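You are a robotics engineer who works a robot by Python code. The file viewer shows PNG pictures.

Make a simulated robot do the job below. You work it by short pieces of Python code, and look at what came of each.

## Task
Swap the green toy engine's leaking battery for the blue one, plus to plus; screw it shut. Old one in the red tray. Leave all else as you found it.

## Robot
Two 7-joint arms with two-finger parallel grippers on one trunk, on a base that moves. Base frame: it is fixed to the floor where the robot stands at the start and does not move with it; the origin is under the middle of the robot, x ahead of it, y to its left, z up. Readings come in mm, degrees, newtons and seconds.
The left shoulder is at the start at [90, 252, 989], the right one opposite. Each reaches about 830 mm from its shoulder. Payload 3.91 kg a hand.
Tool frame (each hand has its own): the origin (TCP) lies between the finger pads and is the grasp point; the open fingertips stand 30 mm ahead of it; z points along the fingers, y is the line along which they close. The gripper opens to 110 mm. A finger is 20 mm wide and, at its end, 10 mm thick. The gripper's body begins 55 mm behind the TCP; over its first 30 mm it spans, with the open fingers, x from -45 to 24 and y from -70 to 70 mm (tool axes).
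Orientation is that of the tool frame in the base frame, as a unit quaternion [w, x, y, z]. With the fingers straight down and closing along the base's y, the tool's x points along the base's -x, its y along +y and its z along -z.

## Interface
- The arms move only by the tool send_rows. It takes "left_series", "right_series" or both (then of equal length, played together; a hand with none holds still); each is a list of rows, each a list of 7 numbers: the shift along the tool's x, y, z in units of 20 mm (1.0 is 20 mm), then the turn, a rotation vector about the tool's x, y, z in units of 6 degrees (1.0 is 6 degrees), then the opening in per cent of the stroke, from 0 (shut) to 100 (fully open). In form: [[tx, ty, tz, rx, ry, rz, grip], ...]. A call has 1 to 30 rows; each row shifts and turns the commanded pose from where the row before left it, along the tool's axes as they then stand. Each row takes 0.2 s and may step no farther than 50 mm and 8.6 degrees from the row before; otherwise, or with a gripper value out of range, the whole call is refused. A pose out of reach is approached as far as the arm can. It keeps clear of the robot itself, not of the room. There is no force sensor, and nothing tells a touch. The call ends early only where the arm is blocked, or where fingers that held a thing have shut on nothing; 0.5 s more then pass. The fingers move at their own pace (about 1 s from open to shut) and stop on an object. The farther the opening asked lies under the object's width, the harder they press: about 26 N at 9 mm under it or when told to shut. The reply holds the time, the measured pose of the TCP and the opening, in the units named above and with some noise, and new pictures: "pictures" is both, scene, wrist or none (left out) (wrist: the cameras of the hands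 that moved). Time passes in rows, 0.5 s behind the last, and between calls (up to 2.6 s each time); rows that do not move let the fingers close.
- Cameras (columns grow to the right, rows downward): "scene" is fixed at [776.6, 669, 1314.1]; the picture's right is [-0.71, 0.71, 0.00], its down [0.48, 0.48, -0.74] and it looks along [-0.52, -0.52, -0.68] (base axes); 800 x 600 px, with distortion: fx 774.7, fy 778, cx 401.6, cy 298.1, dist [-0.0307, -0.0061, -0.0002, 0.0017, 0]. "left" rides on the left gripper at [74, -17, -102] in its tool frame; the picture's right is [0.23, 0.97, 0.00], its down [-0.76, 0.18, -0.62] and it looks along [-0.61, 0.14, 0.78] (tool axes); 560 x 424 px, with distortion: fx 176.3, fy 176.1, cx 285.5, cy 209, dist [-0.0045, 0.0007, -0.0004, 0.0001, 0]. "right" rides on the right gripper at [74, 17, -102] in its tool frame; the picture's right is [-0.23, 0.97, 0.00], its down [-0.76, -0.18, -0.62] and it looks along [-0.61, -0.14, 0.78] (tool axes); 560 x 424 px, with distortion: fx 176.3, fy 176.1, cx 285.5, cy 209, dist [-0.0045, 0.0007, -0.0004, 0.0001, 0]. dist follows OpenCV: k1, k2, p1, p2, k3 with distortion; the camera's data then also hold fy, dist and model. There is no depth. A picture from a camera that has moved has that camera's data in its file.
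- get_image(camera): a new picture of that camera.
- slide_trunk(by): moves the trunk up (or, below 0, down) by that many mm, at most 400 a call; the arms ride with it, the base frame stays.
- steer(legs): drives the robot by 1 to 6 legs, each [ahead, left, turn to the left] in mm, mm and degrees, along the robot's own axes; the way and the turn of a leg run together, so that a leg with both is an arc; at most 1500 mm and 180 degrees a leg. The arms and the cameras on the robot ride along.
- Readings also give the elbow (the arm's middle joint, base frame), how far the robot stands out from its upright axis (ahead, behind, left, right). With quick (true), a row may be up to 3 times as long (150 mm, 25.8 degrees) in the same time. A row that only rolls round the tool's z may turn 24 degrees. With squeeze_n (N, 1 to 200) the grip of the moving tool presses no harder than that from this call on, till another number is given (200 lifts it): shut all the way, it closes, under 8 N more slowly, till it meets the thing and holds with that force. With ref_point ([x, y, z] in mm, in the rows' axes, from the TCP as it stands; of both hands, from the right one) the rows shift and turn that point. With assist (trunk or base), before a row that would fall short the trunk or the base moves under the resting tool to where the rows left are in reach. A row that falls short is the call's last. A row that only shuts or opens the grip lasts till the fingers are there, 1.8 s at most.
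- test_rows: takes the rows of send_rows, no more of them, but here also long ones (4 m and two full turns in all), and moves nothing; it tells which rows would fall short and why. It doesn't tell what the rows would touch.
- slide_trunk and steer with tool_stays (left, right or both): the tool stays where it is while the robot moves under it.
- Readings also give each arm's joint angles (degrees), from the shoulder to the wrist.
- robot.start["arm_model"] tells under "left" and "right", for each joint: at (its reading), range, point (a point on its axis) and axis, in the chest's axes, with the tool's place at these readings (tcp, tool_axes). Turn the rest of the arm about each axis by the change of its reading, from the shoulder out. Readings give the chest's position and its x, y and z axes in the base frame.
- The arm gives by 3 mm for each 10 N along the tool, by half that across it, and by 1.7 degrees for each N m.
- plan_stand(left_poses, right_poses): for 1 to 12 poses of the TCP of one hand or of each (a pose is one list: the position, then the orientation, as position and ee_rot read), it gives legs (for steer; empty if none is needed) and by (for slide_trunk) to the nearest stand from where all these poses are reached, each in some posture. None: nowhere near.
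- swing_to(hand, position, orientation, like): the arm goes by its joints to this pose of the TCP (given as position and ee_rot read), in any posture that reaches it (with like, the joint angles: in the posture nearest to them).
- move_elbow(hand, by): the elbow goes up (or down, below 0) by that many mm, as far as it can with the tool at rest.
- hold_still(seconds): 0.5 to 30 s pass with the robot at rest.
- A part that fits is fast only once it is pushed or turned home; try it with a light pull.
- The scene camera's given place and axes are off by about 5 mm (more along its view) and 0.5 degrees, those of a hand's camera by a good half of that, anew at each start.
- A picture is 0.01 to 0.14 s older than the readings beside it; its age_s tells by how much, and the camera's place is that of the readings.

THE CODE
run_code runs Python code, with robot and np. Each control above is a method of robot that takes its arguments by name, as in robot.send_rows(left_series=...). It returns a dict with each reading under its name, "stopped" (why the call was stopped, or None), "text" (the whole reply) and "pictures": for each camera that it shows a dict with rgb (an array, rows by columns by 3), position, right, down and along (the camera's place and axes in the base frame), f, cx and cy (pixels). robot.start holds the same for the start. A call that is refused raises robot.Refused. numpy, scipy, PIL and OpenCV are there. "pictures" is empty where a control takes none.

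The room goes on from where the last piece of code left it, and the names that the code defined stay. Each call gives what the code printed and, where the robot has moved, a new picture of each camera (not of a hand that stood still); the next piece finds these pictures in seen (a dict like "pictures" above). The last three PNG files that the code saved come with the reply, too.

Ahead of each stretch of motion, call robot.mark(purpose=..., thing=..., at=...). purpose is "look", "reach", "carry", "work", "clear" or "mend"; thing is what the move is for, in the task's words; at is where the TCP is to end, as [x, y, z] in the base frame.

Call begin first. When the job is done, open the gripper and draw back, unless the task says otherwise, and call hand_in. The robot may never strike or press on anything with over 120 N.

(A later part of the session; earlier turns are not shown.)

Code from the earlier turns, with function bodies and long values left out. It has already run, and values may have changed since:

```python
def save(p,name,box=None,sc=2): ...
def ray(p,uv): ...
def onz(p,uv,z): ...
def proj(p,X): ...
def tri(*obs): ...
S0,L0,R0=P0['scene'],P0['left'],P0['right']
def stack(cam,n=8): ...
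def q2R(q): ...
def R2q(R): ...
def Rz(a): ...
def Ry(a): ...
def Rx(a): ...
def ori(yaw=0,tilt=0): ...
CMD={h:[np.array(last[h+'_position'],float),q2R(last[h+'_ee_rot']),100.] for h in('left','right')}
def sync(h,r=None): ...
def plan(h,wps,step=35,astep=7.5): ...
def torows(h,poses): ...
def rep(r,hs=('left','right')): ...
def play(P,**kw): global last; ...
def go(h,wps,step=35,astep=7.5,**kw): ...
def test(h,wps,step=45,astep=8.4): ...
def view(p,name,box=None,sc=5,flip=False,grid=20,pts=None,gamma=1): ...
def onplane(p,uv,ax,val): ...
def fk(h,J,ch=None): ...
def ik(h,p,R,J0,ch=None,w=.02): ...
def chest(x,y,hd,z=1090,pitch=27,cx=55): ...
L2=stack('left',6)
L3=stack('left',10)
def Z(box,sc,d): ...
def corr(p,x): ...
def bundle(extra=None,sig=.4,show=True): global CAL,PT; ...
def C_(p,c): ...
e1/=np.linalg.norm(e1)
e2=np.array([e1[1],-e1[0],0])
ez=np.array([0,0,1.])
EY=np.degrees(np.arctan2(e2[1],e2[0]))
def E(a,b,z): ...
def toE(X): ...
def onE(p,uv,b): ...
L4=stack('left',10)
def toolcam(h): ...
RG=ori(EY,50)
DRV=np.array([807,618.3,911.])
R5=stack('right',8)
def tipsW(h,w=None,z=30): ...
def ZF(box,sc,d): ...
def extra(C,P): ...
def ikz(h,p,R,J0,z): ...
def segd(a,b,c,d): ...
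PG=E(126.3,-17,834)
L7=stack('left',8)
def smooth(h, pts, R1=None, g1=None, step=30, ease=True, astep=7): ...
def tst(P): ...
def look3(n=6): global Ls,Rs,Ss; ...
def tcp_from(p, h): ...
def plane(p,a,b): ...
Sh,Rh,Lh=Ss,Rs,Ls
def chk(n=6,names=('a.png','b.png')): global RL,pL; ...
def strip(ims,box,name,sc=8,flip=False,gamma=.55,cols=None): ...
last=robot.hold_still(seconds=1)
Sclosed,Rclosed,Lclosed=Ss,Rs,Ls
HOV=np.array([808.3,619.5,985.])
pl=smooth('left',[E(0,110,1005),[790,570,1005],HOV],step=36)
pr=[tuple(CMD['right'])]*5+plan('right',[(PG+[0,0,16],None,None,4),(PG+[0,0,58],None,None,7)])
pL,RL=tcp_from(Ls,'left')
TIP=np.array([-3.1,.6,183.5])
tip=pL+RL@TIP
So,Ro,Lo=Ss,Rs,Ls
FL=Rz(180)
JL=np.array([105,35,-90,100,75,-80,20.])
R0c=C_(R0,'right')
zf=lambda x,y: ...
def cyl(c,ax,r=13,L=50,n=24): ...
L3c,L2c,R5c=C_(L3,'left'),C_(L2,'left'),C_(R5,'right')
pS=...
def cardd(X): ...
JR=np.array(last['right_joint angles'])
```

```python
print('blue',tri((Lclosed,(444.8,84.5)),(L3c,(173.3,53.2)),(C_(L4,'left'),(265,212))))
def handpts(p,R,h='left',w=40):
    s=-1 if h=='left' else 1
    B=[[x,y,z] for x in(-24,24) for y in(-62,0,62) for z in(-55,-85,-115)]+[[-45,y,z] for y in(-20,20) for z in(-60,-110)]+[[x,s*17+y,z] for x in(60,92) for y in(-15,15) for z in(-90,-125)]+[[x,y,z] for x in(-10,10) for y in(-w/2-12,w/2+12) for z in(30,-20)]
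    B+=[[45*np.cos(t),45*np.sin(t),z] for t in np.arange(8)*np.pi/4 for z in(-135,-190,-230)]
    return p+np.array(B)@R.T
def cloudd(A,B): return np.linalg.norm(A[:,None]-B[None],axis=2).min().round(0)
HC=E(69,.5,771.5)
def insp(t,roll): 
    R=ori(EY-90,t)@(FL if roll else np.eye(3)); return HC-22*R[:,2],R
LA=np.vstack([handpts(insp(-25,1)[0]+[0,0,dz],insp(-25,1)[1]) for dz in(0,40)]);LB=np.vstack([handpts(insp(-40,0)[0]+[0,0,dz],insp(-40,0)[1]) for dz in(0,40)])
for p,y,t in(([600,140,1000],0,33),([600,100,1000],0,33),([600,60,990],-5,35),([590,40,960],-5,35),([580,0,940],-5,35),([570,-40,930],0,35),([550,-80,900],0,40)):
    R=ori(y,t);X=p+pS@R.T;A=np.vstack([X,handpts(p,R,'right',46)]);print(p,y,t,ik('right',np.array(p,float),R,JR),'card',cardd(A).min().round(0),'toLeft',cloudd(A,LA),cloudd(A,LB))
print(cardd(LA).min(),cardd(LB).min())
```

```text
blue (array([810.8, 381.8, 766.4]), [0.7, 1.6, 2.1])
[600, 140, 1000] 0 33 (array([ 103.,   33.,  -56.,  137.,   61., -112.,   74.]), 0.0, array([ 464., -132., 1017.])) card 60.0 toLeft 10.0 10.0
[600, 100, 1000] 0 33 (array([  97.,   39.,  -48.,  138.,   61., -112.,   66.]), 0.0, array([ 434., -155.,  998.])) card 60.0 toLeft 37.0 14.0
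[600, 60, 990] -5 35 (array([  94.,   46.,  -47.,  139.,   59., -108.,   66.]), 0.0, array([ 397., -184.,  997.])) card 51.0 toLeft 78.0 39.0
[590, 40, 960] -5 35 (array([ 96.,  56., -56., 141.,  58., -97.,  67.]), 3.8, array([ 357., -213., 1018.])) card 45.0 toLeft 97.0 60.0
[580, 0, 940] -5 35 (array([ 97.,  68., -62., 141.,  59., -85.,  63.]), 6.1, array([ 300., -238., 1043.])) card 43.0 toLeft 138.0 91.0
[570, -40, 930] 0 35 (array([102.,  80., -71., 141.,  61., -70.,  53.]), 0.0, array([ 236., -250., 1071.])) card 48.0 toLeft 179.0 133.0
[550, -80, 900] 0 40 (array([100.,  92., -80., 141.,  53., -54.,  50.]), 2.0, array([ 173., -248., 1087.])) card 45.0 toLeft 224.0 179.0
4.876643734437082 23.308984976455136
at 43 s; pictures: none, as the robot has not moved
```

```python
g_=tri((Sh,(224,372.3)),(Lh,(287.5,126.7)));p_,R_=tcp_from(Lh,'left');print('green end',g_,R_.T@(g_[0]-p_))
def limb(a,b,r=60):
    d=(b-a)/np.linalg.norm(b-a);u=np.cross(d,ez);u/=np.linalg.norm(u);v=np.cross(d,u)
    return np.array([a+(b-a)*s+r*(np.cos(t)*u+np.sin(t)*v) for s in np.linspace(0,.8,10) for t in np.arange(12)*np.pi/6])
LO=np.vstack([handpts(HC+[0,0,22+dz],ori(EY-90)) for dz in(0,20,40,60)])
for q in((126.3,-45,834),(135,-50,815),(150,-55,800),(126.3,-60,800)):
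    p=E(*q);J,e,el,wr=ikz('right',p,RG,JR,880);A=np.vstack([handpts(p,RG,'right',58),limb(el,wr)])
    print(q,J,e,cloudd(A,LO),cloudd(A,LB),end=' ');test('right',[(p,None,None)])
PD=PG+85*e2+[0,0,722.3-757.6]
pr=smooth('right',[PG+85*e2+[0,0,58],PD+[0,0,8]],step=18)
print([toE(p[0]) for p in pr]);tst({'right':pr})
J,e,el,wr=ikz('right',PD,RG,JR,900);print(J,e,el,wr,cardd(limb(el,wr)).min())
```

```text
green end (array([596.4, 304.1, 885.3]), [1.3, 1.3]) [29.003 -0.505 79.746]
(126.3, -45, 834) [  82.   -3.  -97.  125.    2. -110.   84.] 0.0 8.0 7.0 every row is in reach
(135, -50, 815) [  82.   -4. -101.  122.    1. -109.   87.] 0.0 13.0 18.0 every row is in reach
(150, -55, 800) [  82.   -6. -104.  119.    1. -108.   90.] 0.0 21.0 28.0 every row is in reach
(126.3, -60, 800) [  83.   -2. -104.  123.    1. -108.   90.] 0.0 8.0 13.0 every row is in reach
[array([126.3,  -9.2, 891.8]), array([126.3,   0.1, 891. ]), array([126.3,  11.8, 889. ]), array([126.3,  25.7, 884.6]), array([126.3,  40.2, 876.4]), array([126.3,  52.5, 864. ]), array([126.3,  60.7, 849.4]), array([126.3,  65.1, 835.5]), array([126.3,  67. , 823.8]), array([126.3,  67.8, 814.5]), array([126.3,  68. , 806.7])]
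every row is in reach
[ 86.  -3. -93. 104.   7. -89.  80.] 0.0 [494.  75. 900.] [497. 383. 921.] 101.65107876853892
at 43 s; pictures: scene
```

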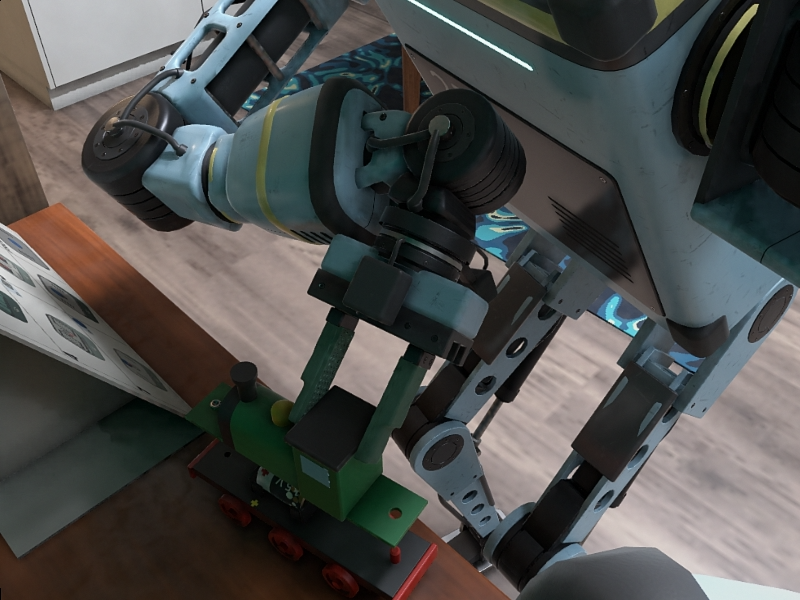

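```python
for q in((150,-75,795),(160,-85,785),(140,-90,780)):
    p=E(*q);J,e,el,wr=ikz('right',p,RG,JR,880);A=handpts(p,RG,'right',58);B=limb(el,wr)
    print(q,J,e,cloudd(A,LO),cloudd(A,LB),cloudd(B,LO),cloudd(B,LB),end=' ');test('right',[(E(126,-35,840),None,None),(p,None,None)])
robot.mark(purpose='carry',thing='engine shell onto the table; cordless screwdriver into its block',at=PD.tolist())
H2=HOV+[-4.0,.2,-6]
r=play({'right':pr,'left':plan('left',[(H2,None,None,2)])})
look3();pL,RL=tcp_from(Ls,'left');tip=pL+RL@TIP;print(tip)
view(Ss,'a.png',(60,360,460,600),3.7,False,gamma=.6)
view(Rs,'b.png',(70,0,420,230),4.3,True,gamma=.6,pts=[tip,PT['hole']])
view(Ls,'c.png',(240,90,340,180),12,False,gamma=.9,pts=[tip,PT['b3']],grid=10)
```

```text
(150, -75, 795) [  82.   -7. -107.  121.    1. -111.   94.] 0.0 33.0 33.0 70.0 51.0 every row is in reach
(160, -85, 785) [  82.   -9. -110.  119.    1. -111.   96.] 0.0 48.0 44.0 73.0 52.0 every row is in reach
(140, -90, 780) [  83.   -6. -111.  123.    0. -111.   97.] 0.0 36.0 34.0 80.0 59.0 every row is in reach
t 45.2 stopped None
right [640.9, 410.1, 807.2] err [0.7 0.5 0.5] [ 0.3 -0.1 -0.1] w 46.4 J [88.0, -3.0, -93.4, 104.3, 8.3, -89.7, 81.9] elb [500.3, 74.8, 909.1]
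left [805.6, 619.5, 979.2] err [ 1.3 -0.2  0.2] [ 0.2 -0.2 -0.2] w 41.9 J [122.5, 58.6, -79.4, 89.9, 90.9, -102.4, -47.4] elb [563.2, 801.0, 1103.2]
[805.691 617.868 794.22 ]
at 45 s; pictures: scene, right, left, a.png, b.png, c.png
```

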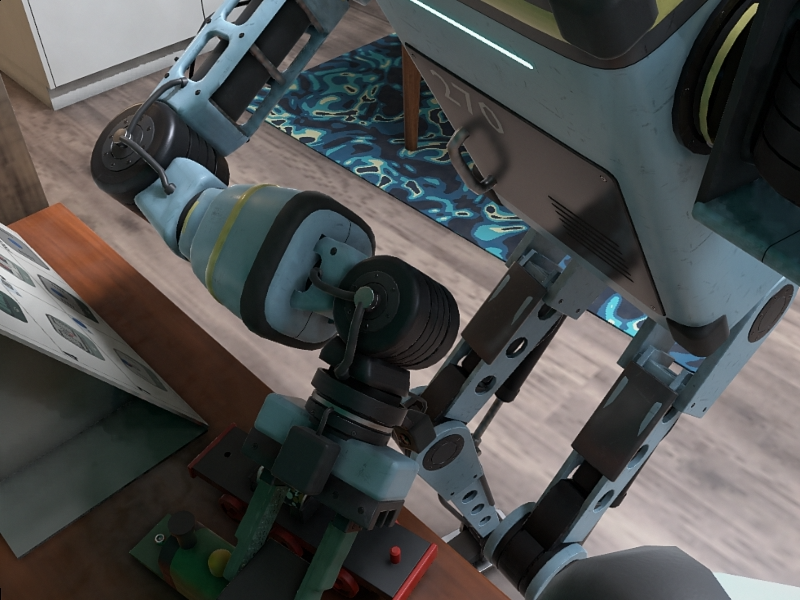

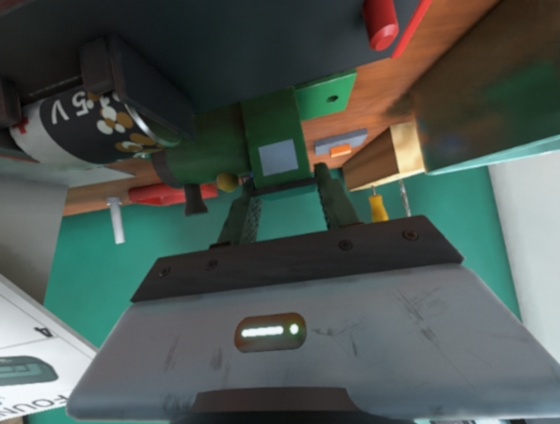

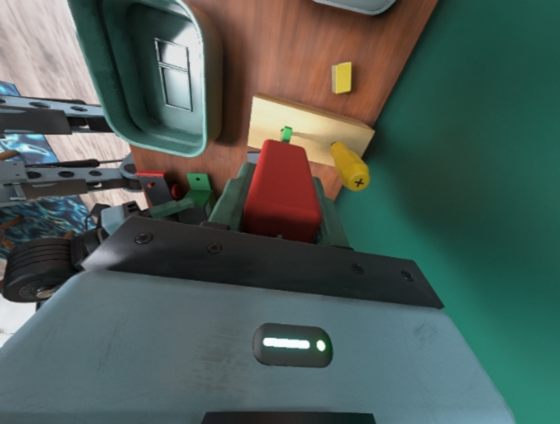

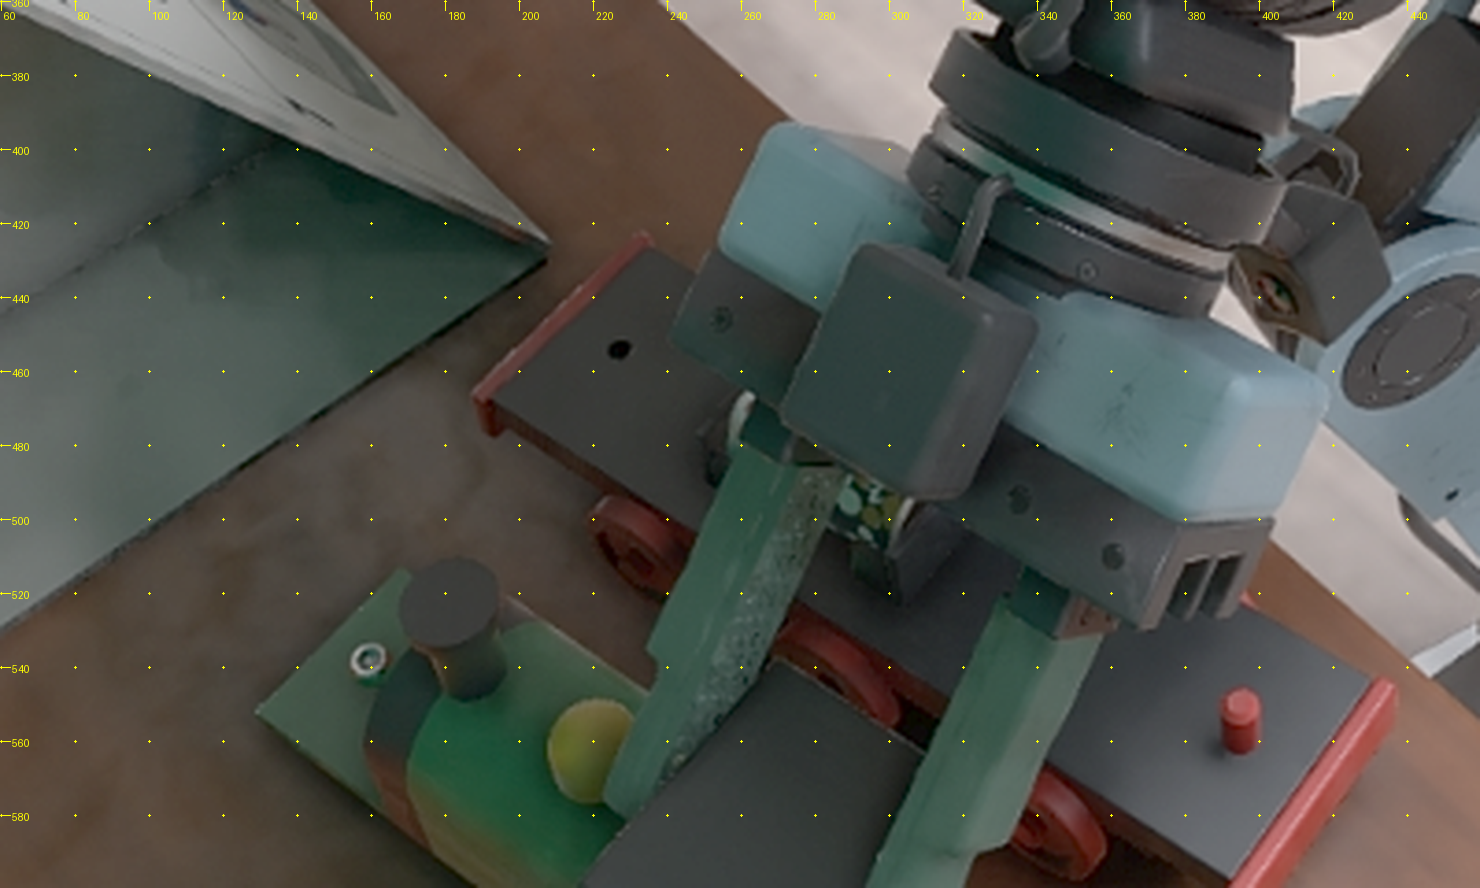

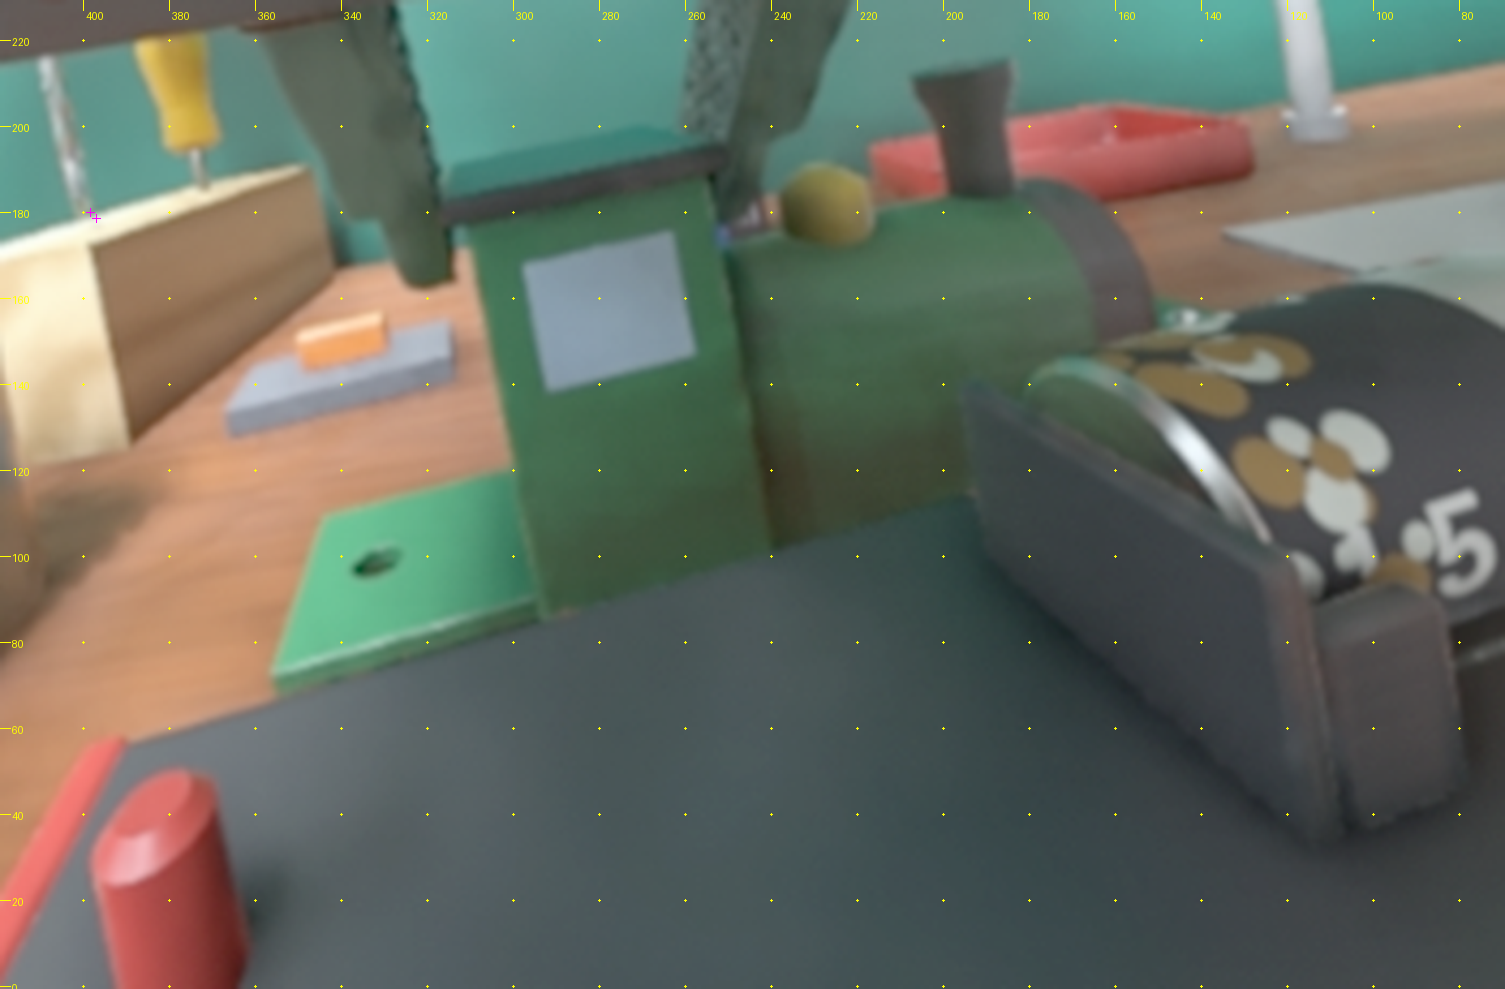

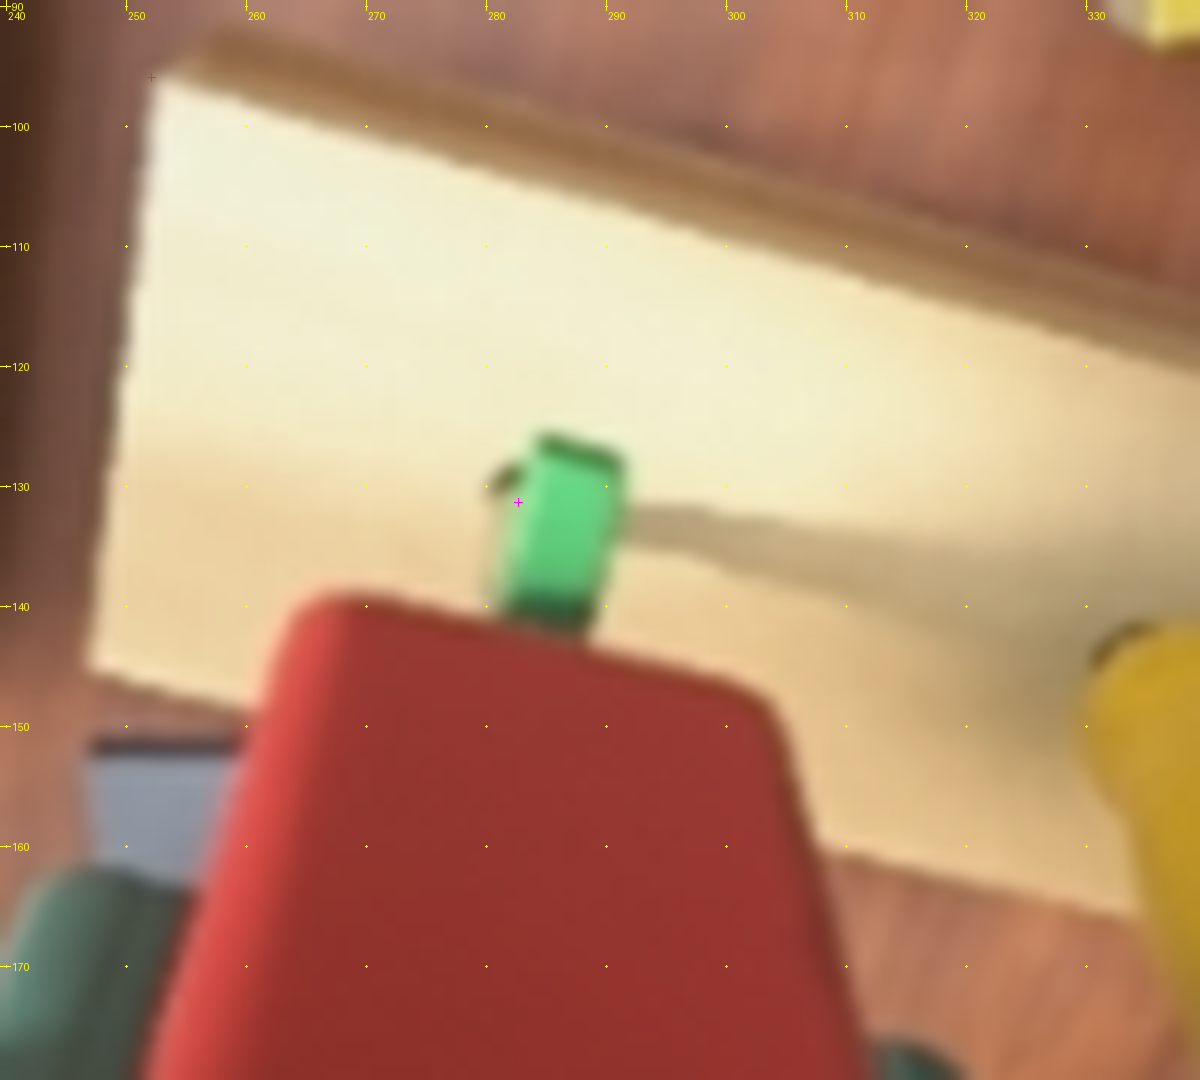

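```python
Rnear=Rs
r=play({'right':plan('right',[(PD-[0,0,.3],None,None,2.8)]),'left':plan('left',[([804.6,619.2,970],None,None,3.1)])})
if r['left_position'][2]-970<1.5:
    r=go('left',[([805.6,618.7,920],None,None,13),([805.8,618.5,911],None,None,4.5)])
look3(3);rep(last)
view(Ss,'a.png',(60,440,300,600),6,False,gamma=.6)
strip([L7,Ls],(220,90,340,250),'c.png',6,gamma=1)
```

```text
t 46.3 stopped None
right [640.5, 410.4, 798.5] err [0.3 0.8 0.1] [ 0.3 -0.1 -0.1] w 46.4 J [87.2, -2.9, -94.0, 103.6, 7.4, -88.9, 82.1] elb [498.5, 74.9, 909.0]
left [804.7, 620.1, 969.8] err [ 0.1  0.9 -0.2] [ 0.2 -0.2 -0.1] w 41.9 J [121.5, 58.8, -79.5, 90.2, 90.4, -101.4, -47.2] elb [561.4, 799.7, 1100.4]
t 47.9 stopped None
left [805.9, 619.5, 911.9] err [0.1 1.  0.9] [ 0.2 -0.4 -0.1] w 41.9 J [116.6, 59.7, -80.8, 91.9, 87.6, -95.3, -46.9] elb [561.8, 807.6, 1073.8]
t 47.9 stopped None
left [805.9, 619.5, 911.9] err [0.1 1.  0.9] [ 0.2 -0.4 -0.1] w 41.9 J [116.6, 59.7, -80.8, 91.9, 87.6, -95.3, -46.9] elb [561.8, 807.6, 1073.8]
right [640.4, 411.3, 801.6] err [0.2 1.7 3.2] [ 0.  -0.1 -0.1] w 46.5 J [88.3, -3.3, -93.2, 104.4, 8.2, -90.3, 81.5] elb [498.6, 75.3, 899.7]
at 48 s; pictures: scene, right, left, a.png, c.png
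```

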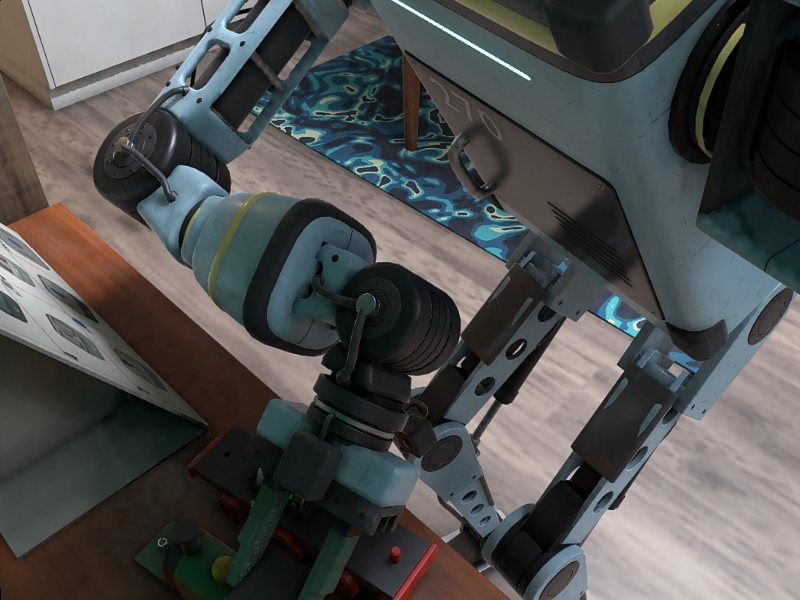

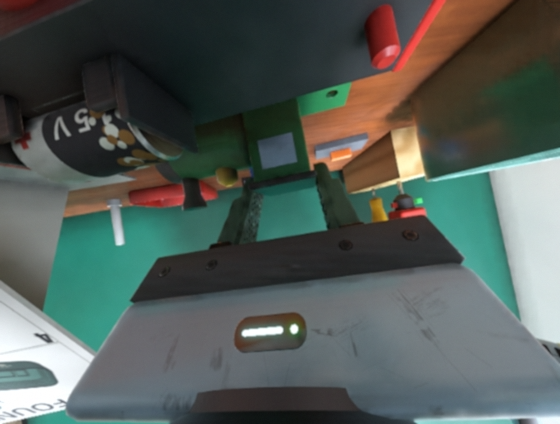

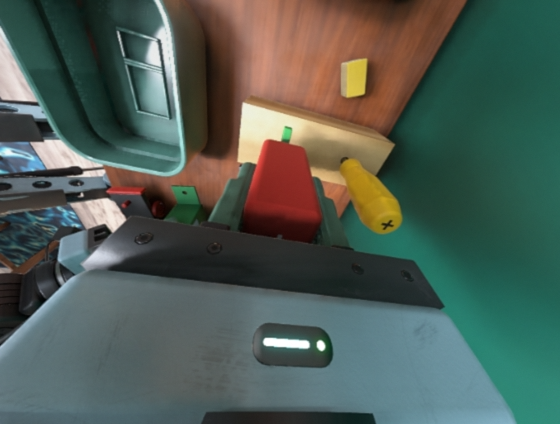

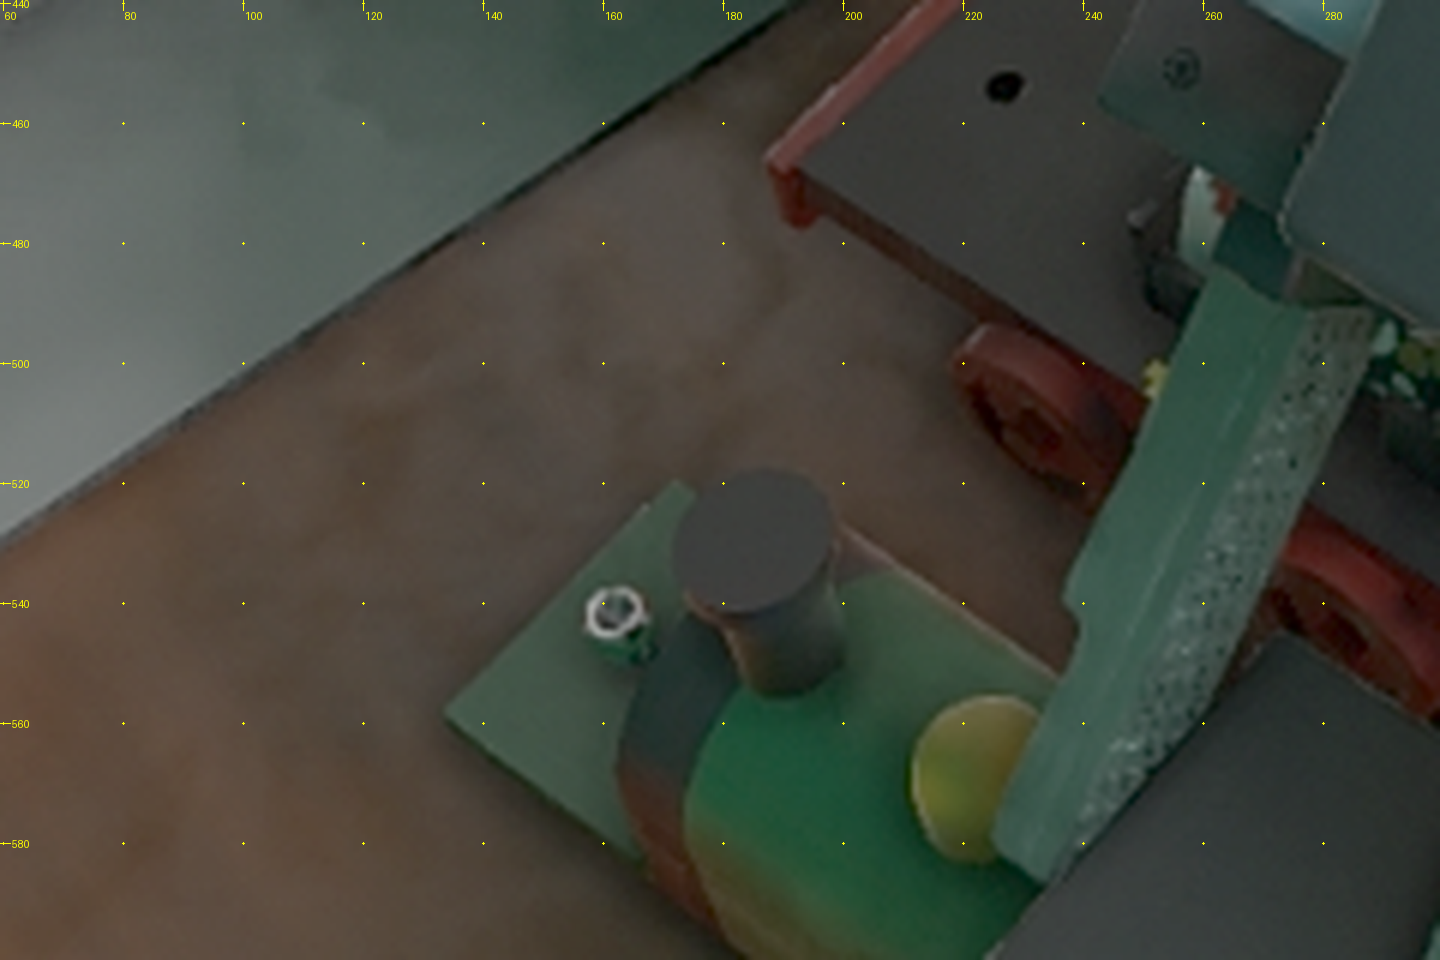

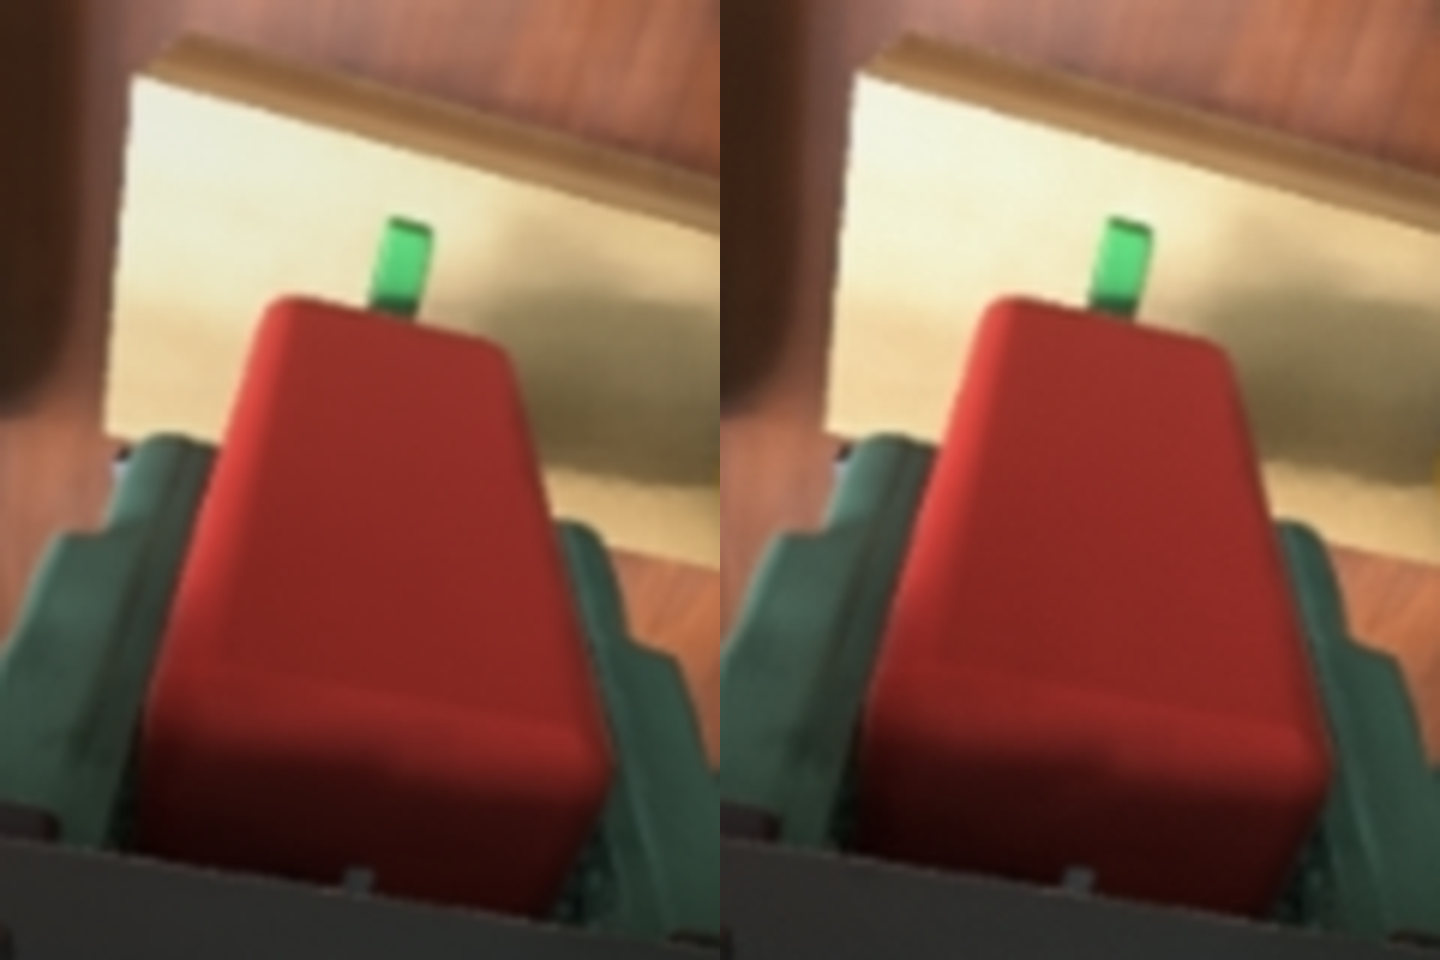

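```python
print(last['chest position'])
strip([Rnear,Rs],(170,70,370,230),'a.png',4,True,gamma=.6)
print('deck corners',[toE(onz(Ss,uv,725.4)) for uv in[(133.3,558.2),(172.3,519.3)]],'chim',toE(onz(Ss,(185.2,529.5),792.7)))
pR,RR=tcp_from(Rs,'right');print(toE(pR),toE(PD))
print('chim tri',toE(tri((Ss,(185.2,529.5)),(Rs,(195,208.5)))[0]))
view(Rs,'b.png',(150,60,390,230),6,True,gamma=.6,pts=[PT[k]+PD-PG for k in('r1','r2','r3','r4','chim','d3')])
```

```text
[251.1, 332.4, 1092.7]
deck corners [array([-11.3, 106.6, 725.4]), array([-11.2,  62.7, 725.4])] chim [ 44.7  84.9 792.7]
[128.1  68.6 802.5] [126.3  68.  798.7]
chim tri [ 44.7  85.  792.7]
at 48 s; pictures: a.png, b.png
```

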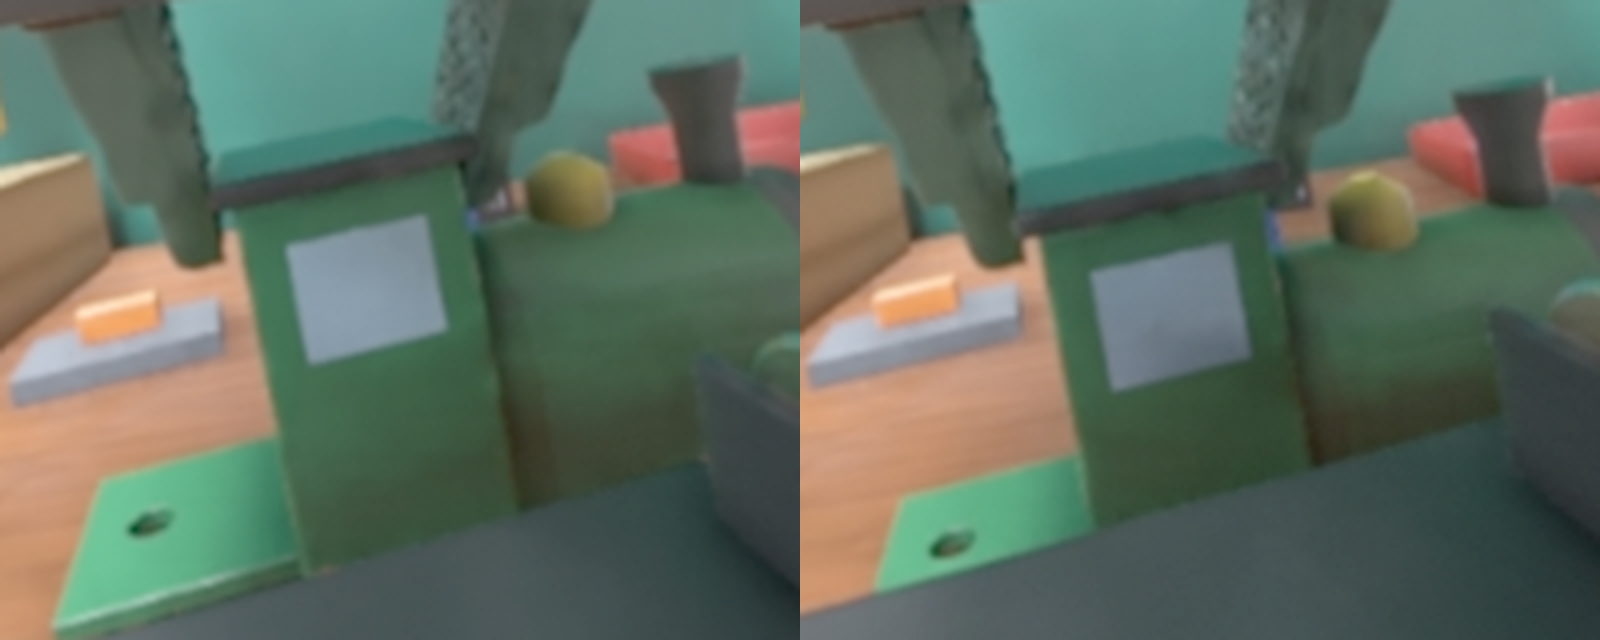

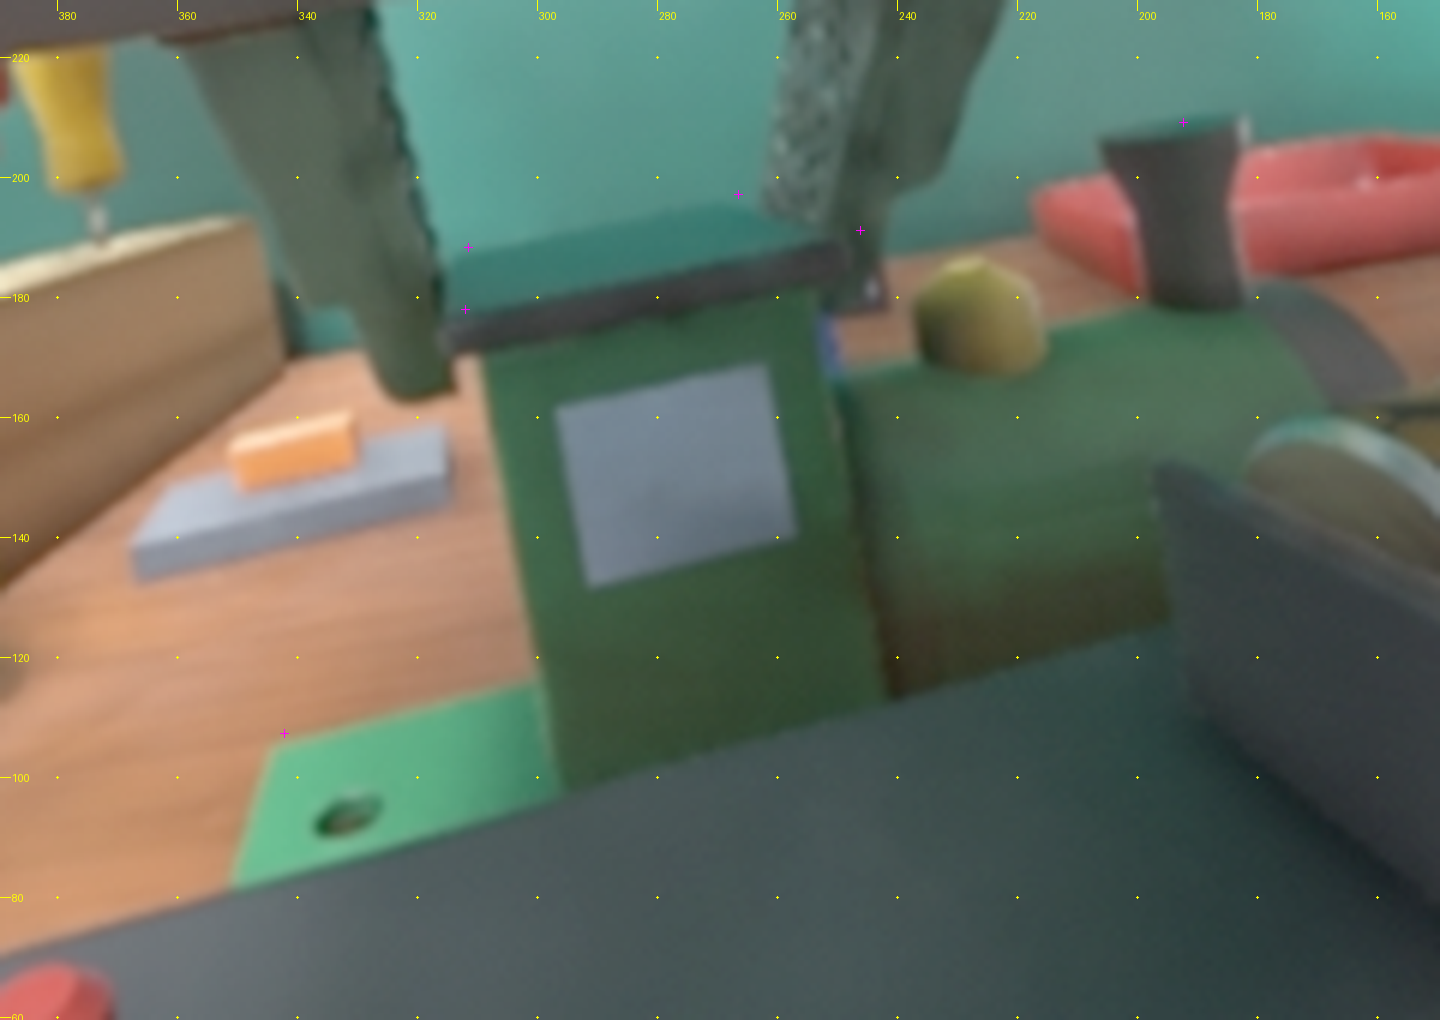

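```python
robot.mark(purpose='clear',thing='engine shell and cordless screwdriver',at=PD.tolist())
r=play({'right':plan('right',[(None,None,52)]),'left':plan('left',[(None,None,54)])})
look3(5)
view(Ss,'a.png',(60,440,300,600),6,False,gamma=.6)
view(Rs,'b.png',(150,60,390,230),6,True,gamma=.6,pts=[PT[k]+PD-PG+2.8*e1 for k in('r1','r2','r3','r4','chim','d3')])
strip([L7,Ls],(220,90,340,250),'c.png',6,gamma=1)
```

```text
t 48.5 stopped None
right [640.3, 410.3, 799.8] err [0.1 0.7 1.4] [ 0.  -0.1 -0.1] w 57.0 J [88.1, -3.1, -93.4, 104.4, 8.0, -90.1, 81.6] elb [499.1, 75.5, 901.2]
left [806.0, 619.8, 912.0] err [0.2 1.3 1. ] [-0.2 -0.2 -0.2] w 59.5 J [116.5, 59.7, -80.7, 91.5, 88.0, -95.3, -47.3] elb [561.8, 807.6, 1073.8]
at 49 s; pictures: scene, right, left, a.png, b.png, c.png
```

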